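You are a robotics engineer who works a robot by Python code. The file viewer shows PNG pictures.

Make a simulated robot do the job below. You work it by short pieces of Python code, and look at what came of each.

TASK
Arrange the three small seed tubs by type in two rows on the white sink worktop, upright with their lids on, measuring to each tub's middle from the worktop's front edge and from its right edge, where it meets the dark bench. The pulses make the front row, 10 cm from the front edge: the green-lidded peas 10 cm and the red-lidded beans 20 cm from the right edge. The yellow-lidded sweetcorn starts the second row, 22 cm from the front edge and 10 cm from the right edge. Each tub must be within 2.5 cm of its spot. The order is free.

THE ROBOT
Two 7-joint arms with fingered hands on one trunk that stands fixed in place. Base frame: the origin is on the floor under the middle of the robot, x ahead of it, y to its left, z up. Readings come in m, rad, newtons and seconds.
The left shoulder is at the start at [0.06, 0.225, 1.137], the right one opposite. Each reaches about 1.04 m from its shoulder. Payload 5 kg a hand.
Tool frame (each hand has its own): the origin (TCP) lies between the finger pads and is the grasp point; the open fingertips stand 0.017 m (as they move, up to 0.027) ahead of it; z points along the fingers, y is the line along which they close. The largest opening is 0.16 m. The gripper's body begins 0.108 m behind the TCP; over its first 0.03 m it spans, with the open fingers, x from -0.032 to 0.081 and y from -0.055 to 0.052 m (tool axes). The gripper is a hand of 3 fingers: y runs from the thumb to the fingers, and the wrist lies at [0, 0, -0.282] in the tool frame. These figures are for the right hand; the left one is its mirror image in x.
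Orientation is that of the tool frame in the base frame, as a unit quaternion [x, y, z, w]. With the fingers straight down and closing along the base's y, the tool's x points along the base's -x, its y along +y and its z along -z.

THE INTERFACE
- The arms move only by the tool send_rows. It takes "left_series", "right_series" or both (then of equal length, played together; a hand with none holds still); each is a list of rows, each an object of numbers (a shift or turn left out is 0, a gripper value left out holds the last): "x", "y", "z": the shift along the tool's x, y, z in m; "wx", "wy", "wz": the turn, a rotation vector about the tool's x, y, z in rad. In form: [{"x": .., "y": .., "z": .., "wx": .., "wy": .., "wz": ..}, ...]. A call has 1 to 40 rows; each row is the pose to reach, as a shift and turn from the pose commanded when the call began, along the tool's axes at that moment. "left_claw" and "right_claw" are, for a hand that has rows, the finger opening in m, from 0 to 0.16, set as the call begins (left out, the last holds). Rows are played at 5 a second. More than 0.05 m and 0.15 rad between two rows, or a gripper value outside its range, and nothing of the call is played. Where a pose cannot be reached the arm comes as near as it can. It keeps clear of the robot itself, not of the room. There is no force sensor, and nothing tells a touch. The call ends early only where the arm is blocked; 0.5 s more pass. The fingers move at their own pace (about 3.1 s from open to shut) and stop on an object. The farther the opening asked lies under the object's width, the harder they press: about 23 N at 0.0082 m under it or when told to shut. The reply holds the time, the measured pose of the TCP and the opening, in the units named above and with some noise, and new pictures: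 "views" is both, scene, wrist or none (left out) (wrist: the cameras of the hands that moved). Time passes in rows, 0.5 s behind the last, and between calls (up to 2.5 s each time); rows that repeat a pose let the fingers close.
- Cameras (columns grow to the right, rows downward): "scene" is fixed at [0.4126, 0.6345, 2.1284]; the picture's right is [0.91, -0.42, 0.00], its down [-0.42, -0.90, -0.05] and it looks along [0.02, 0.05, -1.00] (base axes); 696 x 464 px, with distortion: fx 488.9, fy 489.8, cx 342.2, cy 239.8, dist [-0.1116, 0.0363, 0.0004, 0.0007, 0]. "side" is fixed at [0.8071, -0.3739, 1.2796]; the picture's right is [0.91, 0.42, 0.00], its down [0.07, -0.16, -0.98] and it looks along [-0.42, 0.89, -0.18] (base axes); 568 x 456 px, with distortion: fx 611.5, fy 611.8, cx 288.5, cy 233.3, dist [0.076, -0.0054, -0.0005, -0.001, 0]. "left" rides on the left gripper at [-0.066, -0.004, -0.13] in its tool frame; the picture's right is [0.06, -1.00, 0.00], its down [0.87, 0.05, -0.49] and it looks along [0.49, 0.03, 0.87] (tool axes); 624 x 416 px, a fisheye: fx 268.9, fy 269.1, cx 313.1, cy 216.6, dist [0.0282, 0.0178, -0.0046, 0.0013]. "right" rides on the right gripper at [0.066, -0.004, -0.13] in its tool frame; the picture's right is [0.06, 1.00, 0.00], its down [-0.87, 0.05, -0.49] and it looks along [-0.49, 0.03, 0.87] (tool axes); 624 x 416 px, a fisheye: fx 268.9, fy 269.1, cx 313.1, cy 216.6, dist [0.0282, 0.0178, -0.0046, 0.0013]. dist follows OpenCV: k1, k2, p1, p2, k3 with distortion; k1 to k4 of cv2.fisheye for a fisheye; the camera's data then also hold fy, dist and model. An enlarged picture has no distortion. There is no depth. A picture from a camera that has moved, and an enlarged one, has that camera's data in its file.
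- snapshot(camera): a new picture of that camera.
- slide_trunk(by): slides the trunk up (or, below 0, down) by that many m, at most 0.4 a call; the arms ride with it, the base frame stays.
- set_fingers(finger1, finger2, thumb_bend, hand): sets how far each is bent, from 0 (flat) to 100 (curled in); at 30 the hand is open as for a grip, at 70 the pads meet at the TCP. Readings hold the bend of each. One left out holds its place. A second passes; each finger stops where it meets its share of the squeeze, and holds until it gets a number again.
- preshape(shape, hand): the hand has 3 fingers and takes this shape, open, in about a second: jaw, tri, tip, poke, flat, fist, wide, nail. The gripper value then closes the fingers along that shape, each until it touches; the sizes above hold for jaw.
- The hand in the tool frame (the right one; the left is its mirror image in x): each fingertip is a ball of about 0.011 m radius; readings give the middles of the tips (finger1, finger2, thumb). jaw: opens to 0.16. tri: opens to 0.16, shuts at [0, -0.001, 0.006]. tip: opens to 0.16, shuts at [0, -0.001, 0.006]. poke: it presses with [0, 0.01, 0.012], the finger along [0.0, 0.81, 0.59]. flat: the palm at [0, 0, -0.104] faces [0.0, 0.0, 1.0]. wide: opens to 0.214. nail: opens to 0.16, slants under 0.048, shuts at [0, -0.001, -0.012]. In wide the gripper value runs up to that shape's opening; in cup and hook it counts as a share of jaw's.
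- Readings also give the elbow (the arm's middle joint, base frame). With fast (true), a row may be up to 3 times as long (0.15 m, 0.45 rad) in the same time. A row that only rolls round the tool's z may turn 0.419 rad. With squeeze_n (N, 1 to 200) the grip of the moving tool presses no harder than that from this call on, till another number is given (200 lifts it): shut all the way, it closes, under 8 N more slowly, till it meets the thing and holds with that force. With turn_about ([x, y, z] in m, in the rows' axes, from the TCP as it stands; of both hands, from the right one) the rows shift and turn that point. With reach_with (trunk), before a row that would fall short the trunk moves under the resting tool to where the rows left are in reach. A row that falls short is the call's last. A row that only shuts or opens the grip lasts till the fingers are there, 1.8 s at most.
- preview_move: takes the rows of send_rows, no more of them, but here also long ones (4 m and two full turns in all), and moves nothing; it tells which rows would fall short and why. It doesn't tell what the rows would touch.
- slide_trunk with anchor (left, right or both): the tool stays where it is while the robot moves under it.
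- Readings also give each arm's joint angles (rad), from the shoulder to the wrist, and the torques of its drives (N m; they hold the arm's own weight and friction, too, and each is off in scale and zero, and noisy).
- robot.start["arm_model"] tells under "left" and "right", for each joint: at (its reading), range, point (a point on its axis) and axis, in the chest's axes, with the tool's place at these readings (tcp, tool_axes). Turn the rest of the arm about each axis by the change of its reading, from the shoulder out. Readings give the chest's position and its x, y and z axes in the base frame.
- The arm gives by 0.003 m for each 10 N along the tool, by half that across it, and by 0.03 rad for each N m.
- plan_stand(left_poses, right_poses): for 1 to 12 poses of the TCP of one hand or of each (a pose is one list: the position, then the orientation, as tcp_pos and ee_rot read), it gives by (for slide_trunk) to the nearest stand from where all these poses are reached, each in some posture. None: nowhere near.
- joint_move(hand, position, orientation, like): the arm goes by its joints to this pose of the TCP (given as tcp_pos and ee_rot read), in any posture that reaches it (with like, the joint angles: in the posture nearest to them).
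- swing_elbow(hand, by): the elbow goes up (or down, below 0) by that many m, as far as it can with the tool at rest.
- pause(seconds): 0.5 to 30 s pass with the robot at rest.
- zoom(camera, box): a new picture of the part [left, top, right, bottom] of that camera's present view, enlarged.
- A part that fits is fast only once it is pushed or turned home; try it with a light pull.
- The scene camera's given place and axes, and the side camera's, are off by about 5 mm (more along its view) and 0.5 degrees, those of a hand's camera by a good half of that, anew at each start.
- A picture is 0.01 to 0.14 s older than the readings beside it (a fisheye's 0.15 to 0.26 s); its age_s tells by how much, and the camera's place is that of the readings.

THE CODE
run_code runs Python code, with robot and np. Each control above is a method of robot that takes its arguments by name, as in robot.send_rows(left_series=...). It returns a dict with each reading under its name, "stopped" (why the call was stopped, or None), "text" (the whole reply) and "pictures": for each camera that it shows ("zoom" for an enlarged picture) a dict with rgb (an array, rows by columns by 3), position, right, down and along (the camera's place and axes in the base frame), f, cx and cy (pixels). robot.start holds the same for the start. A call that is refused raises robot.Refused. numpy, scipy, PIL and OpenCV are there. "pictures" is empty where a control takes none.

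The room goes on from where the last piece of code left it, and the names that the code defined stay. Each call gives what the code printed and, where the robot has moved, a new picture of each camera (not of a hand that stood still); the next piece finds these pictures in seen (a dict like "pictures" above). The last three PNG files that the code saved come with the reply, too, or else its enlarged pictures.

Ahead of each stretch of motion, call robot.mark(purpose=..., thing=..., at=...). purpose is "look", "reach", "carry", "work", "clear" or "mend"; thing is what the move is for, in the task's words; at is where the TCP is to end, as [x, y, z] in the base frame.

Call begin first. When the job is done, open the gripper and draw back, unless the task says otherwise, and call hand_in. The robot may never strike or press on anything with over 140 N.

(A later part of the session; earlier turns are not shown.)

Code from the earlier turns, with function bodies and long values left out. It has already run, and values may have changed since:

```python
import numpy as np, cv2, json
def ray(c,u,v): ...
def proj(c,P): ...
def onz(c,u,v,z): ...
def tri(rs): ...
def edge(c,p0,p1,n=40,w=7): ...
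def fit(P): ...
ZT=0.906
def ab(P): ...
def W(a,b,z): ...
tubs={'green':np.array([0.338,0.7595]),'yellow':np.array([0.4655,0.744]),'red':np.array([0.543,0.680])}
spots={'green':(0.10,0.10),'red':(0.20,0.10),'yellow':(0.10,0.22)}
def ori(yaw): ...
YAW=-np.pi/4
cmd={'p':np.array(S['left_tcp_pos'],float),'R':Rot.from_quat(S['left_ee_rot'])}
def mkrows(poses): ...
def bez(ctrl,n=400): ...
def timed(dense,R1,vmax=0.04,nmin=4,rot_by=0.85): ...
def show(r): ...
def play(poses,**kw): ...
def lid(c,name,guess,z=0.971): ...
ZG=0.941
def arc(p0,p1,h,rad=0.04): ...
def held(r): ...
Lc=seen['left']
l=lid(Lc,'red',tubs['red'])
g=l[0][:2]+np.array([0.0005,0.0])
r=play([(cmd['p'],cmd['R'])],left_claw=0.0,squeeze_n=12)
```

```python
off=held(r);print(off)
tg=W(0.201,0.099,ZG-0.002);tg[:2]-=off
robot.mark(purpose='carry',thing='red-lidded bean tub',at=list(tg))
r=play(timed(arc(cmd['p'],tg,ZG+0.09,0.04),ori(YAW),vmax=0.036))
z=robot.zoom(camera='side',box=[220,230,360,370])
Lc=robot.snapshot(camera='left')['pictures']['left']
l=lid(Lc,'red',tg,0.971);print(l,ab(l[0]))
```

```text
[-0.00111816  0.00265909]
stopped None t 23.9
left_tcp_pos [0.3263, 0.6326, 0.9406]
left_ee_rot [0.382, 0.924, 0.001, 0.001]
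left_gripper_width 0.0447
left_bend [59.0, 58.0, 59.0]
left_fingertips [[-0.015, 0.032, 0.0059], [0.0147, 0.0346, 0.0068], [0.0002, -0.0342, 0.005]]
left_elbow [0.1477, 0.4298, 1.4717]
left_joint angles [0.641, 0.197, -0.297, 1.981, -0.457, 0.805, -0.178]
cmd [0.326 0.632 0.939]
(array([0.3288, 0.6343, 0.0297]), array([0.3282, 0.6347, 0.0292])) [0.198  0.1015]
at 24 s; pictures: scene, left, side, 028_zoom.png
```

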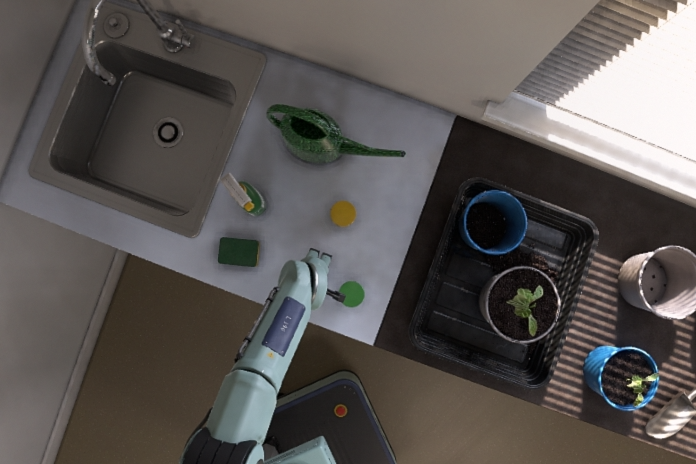

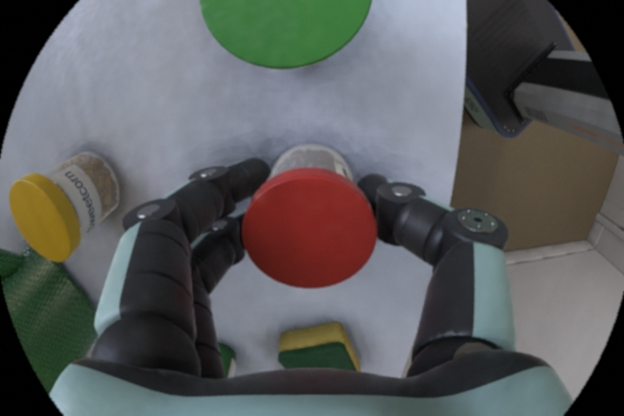

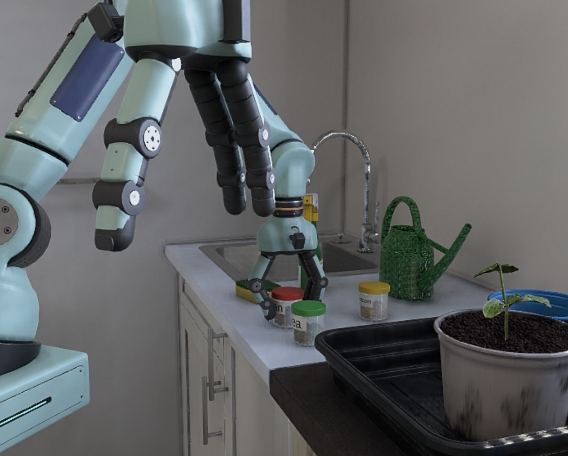

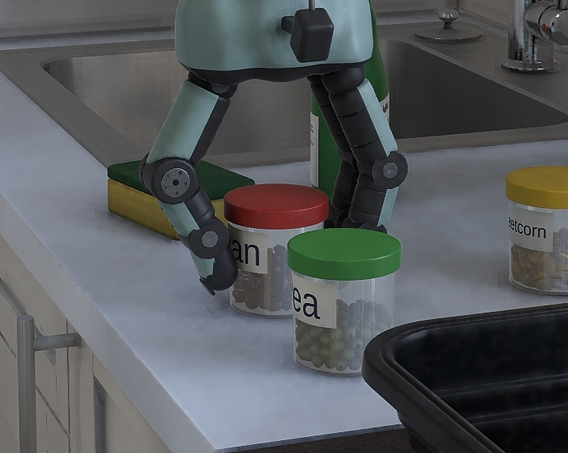

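```python
robot.mark(purpose='clear',thing='red-lidded bean tub',at=[*cmd['p'][:2],1.015])
r=play([(cmd['p'],cmd['R'])],left_claw=0.095)
g=np.array([0.4635,0.745])
robot.mark(purpose='reach',thing='yellow-lidded sweetcorn tub',at=[*g,ZG])
r=play(timed(arc(cmd['p'],np.r_[g,1.01],1.03,0.03),ori(YAW),vmax=0.038))
```

```text
stopped None t 25.6
left_tcp_pos [0.3258, 0.6319, 0.9388]
left_ee_rot [0.382, 0.924, 0.0, 0.002]
left_gripper_width 0.0937
left_bend [47.0, 46.0, 47.0]
left_fingertips [[-0.0145, 0.0577, 0.006], [0.015, 0.0574, 0.0073], [0.0002, -0.0597, 0.0051]]
left_elbow [0.1477, 0.4298, 1.4717]
left_joint angles [0.641, 0.199, -0.295, 1.981, -0.456, 0.805, -0.178]
cmd [0.326 0.632 0.939]
stopped None t 28.3
left_tcp_pos [0.4629, 0.7453, 1.0104]
left_ee_rot [0.383, 0.924, 0.0, 0.001]
left_gripper_width 0.0936
left_bend [47.0, 46.0, 47.0]
left_fingertips [[-0.0145, 0.0577, 0.006], [0.015, 0.0574, 0.0073], [0.0002, -0.0597, 0.0051]]
left_elbow [0.235, 0.4781, 1.4012]
left_joint angles [0.663, 0.497, -0.227, 1.218, -0.529, 1.377, -0.415]
cmd [0.4635 0.745  1.01  ]
at 28 s; pictures: scene, left, side
```

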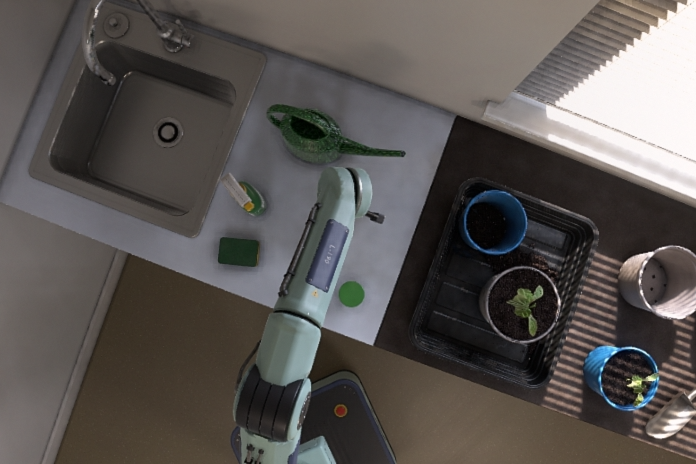

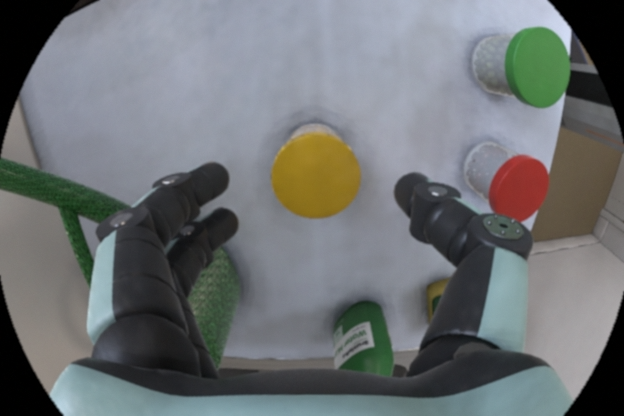

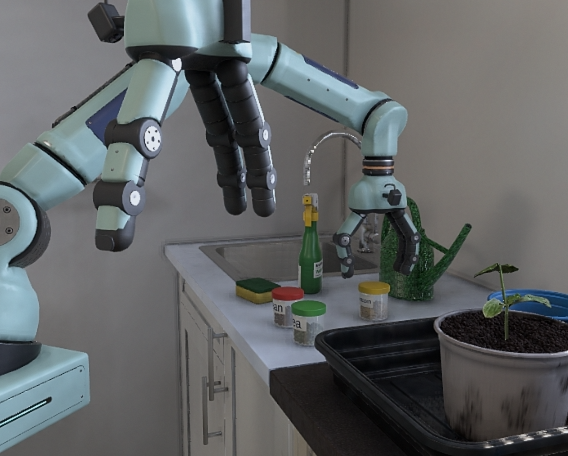

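```python
Lc=seen['left']
l=lid(Lc,'yellow',tubs['yellow']);print(l)
g=l[0][:2]+np.array([0.0,-0.001]);assert np.linalg.norm(g-tubs['yellow'])<0.01
robot.mark(purpose='reach',thing='yellow-lidded sweetcorn tub',at=[*g,ZG])
r=play(timed(bez([cmd['p'],np.r_[g,0.99],np.r_[g,ZG]]),ori(YAW),vmax=0.025))
r=play([(cmd['p'],cmd['R'])],left_claw=0.0,squeeze_n=12)
z=robot.zoom(camera='side',box=[315,220,435,340])
```

```text
(array([0.4626, 0.7458, 0.0294]), array([0.4624, 0.7461, 0.0292]))
stopped None t 29.8
left_tcp_pos [0.4637, 0.7465, 0.9404]
left_ee_rot [0.382, 0.924, -0.001, 0.0]
left_gripper_width 0.0936
left_bend [47.0, 46.0, 47.0]
left_fingertips [[-0.0145, 0.0577, 0.006], [0.015, 0.0574, 0.0073], [0.0002, -0.0597, 0.0051]]
left_elbow [0.244, 0.4894, 1.3778]
left_joint angles [0.695, 0.567, -0.222, 1.285, -0.463, 1.203, -0.356]
cmd [0.4626 0.7448 0.941 ]
stopped None t 32.1
left_tcp_pos [0.4639, 0.7466, 0.9405]
left_ee_rot [0.382, 0.924, 0.0, 0.001]
left_gripper_width 0.0461
left_bend [59.0, 58.0, 58.0]
left_fingertips [[-0.0145, 0.0316, 0.0056], [0.0153, 0.0344, 0.0061], [-0.0004, -0.0351, 0.0057]]
left_elbow [0.244, 0.4894, 1.3778]
left_joint angles [0.695, 0.567, -0.222, 1.286, -0.463, 1.201, -0.356]
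cmd [0.4626 0.7448 0.941 ]
at 32 s; pictures: scene, left, side, 036_zoom.png
```

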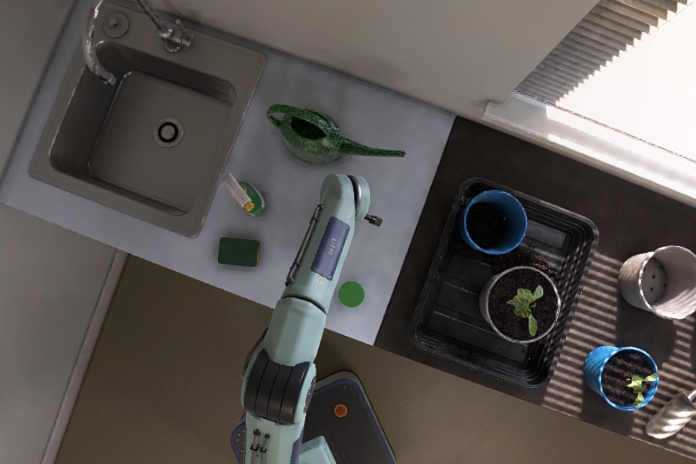

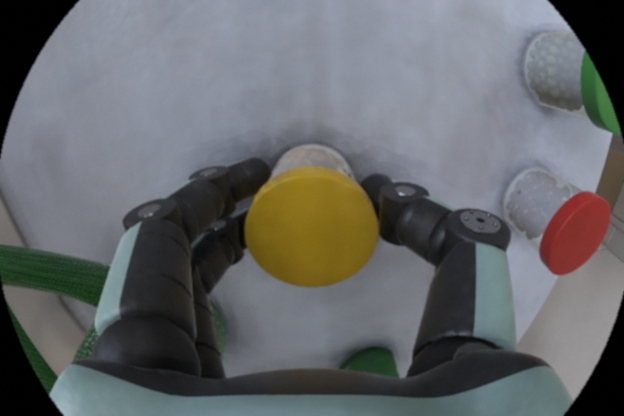

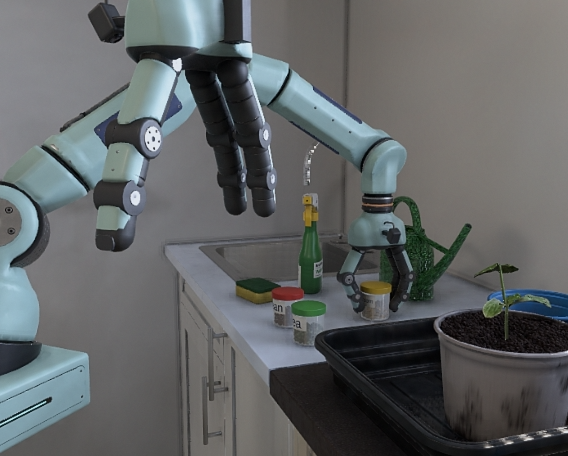

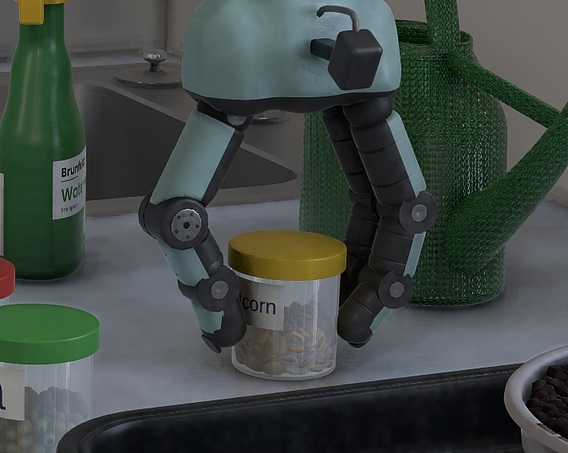

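```python
off=held(r);print(off)
tg=W(0.101,0.220,ZG-0.002);tg[:2]-=off
robot.mark(purpose='carry',thing='yellow-lidded sweetcorn tub',at=list(tg))
r=play(timed(arc(cmd['p'],tg,ZG+0.04,0.03),ori(YAW),vmax=0.026))
z=robot.zoom(camera='side',box=[260,230,400,370])
Lc=robot.snapshot(camera='left')['pictures']['left']
l=lid(Lc,'yellow',tg,0.971);print(l,ab(l[0]))
```

```text
[-0.0020507   0.00282744]
stopped None t 34.5
left_tcp_pos [0.4832, 0.6469, 0.9401]
left_ee_rot [0.381, 0.924, 0.0, 0.0]
left_gripper_width 0.0456
left_bend [59.0, 58.0, 58.0]
left_fingertips [[-0.0145, 0.0316, 0.0056], [0.0153, 0.0344, 0.0061], [0.0003, -0.0337, 0.005]]
left_elbow [0.242, 0.4471, 1.4176]
left_joint angles [0.518, 0.468, -0.237, 1.56, -0.489, 1.04, -0.099]
cmd [0.4832 0.6467 0.939 ]
(array([0.4861, 0.6481, 0.0299]), array([0.4857, 0.6485, 0.0296])) [0.0965 0.2225]
at 35 s; pictures: scene, left, side, 039_zoom.png
```

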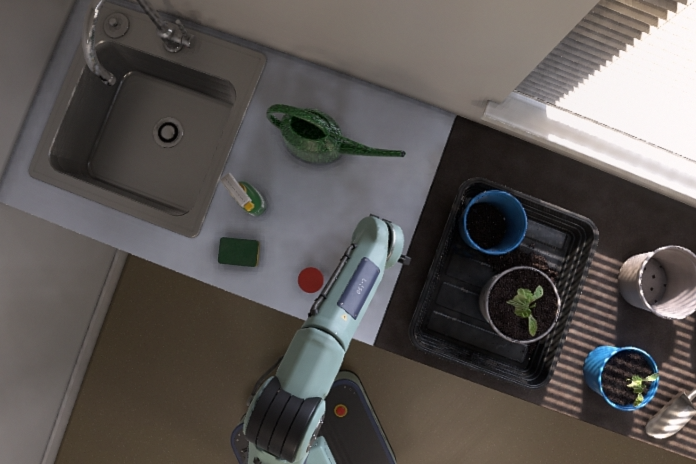

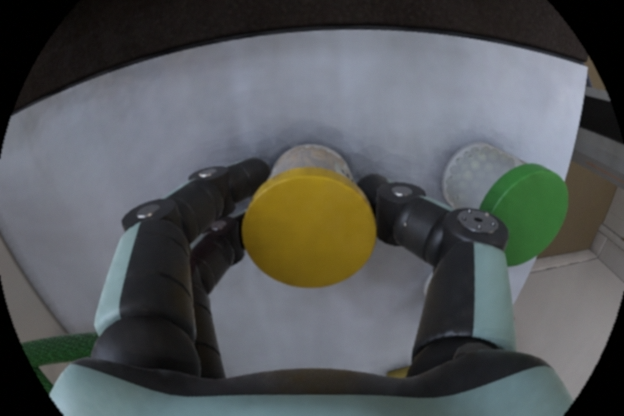

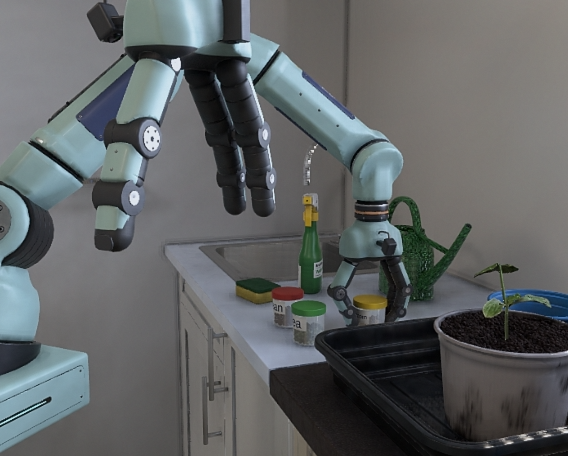

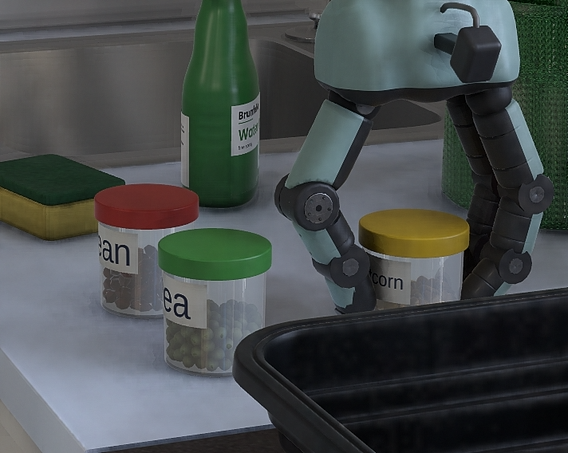

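```python
end=np.array([0.39,0.45,1.17])
robot.mark(purpose='clear',thing='yellow-lidded sweetcorn tub',at=list(end))
r=play([(cmd['p'],cmd['R'])],left_claw=0.08)
p0=cmd['p'].copy();p1=np.r_[p0[:2],1.01]
D=np.vstack([bez([p0,p1],30)[:-1],bez([p1,np.r_[p0[:2],1.13],end])])
r=play(timed(D,ori(YAW),vmax=0.04))
z6=robot.zoom(camera='scene',box=[220,170,440,370])
z7=robot.zoom(camera='side',box=[250,250,410,380])
```

```text
stopped None t 36.1
left_tcp_pos [0.4834, 0.6474, 0.9392]
left_ee_rot [0.381, 0.924, -0.001, 0.0]
left_gripper_width 0.079
left_bend [50.0, 50.0, 50.0]
left_fingertips [[-0.0155, 0.0495, 0.0055], [0.0155, 0.0502, 0.007], [0.0003, -0.052, 0.0053]]
left_elbow [0.2414, 0.4509, 1.4191]
left_joint angles [0.52, 0.468, -0.237, 1.562, -0.489, 1.04, -0.099]
cmd [0.4832 0.6467 0.939 ]
stopped None t 39.4
left_tcp_pos [0.39, 0.4516, 1.1692]
left_ee_rot [0.381, 0.924, 0.0, 0.0]
left_gripper_width 0.0793
left_bend [50.0, 50.0, 50.0]
left_fingertips [[-0.0155, 0.0495, 0.0055], [0.0155, 0.0502, 0.007], [0.0003, -0.052, 0.0053]]
left_elbow [0.0454, 0.3644, 1.5189]
left_joint angles [0.169, -0.131, -0.07, 1.904, -0.829, 1.541, 0.185]
cmd [0.39 0.45 1.17]
at 39 s; pictures: scene, left, side, 044_zoom.png, 045_zoom.png
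```

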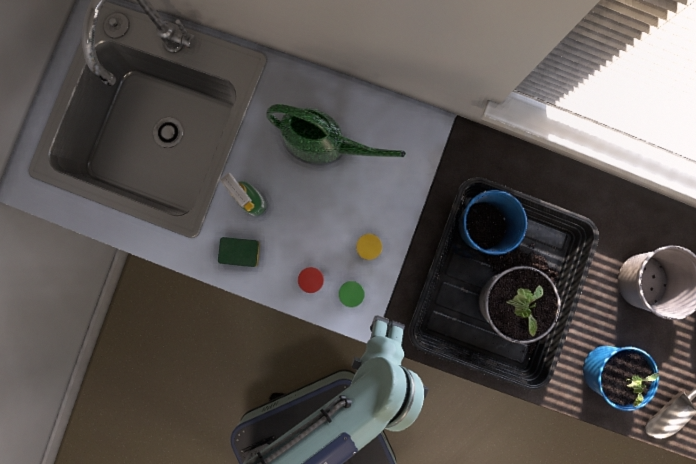

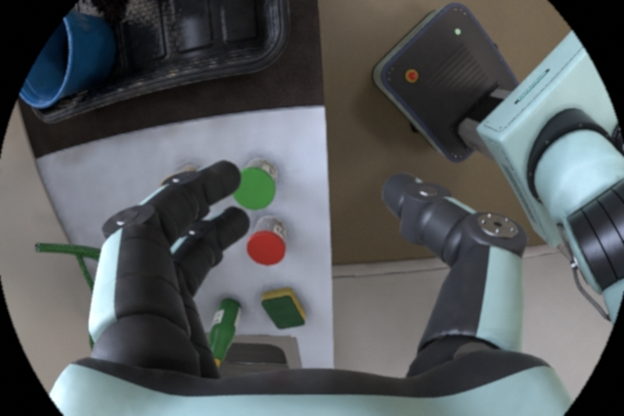

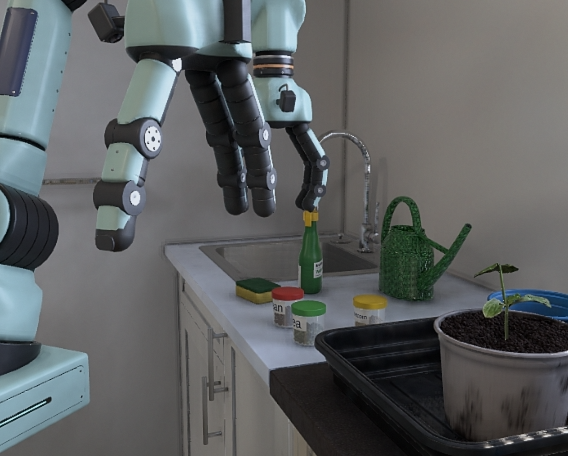

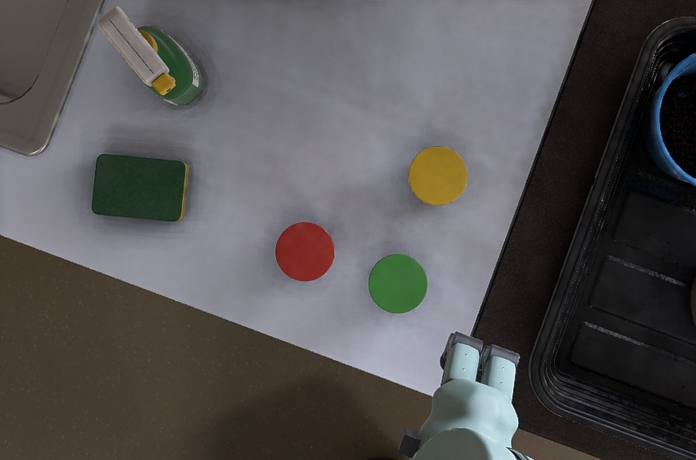

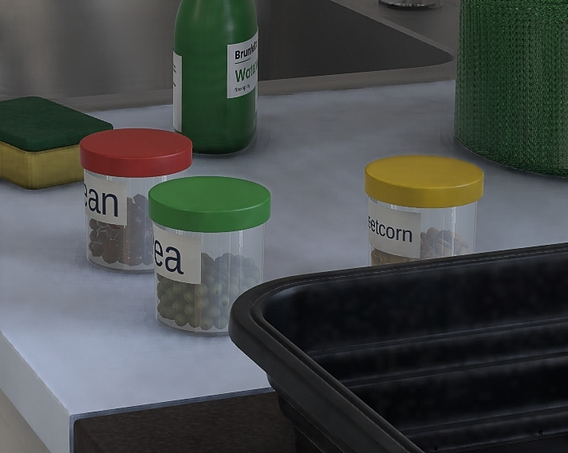

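```python
Z6=z6['pictures']['zoom']
f=fit(np.array([onz(Z6,*p,ZT)[:2] for p in edge(Z6,(10,239),(425,393))]));rr=fit(np.array([onz(Z6,*p,ZT)[:2] for p in edge(Z6,(588,10),(476,325))]))
print('edge fit',f[2],rr[2])
for k in spots:
    c=lid(Z6,k,W(*spots[k],0))[0][:2]
    dd=lambda e:abs((c-e[0])[0]*e[1][1]-(c-e[0])[1]*e[1][0])
    print(k,'from front %.1f cm, from right %.1f cm'%(100*dd(f),100*dd(rr)))
```

```text
edge fit 0.0002842153553553433 0.0003965672674202613
green from front 10.5 cm, from right 9.6 cm
red from front 10.2 cm, from right 19.8 cm
yellow from front 22.4 cm, from right 9.6 cm
at 39 s; pictures: none, as the robot has not moved
```

Request:
hand_in()

```text
Handed in.
```

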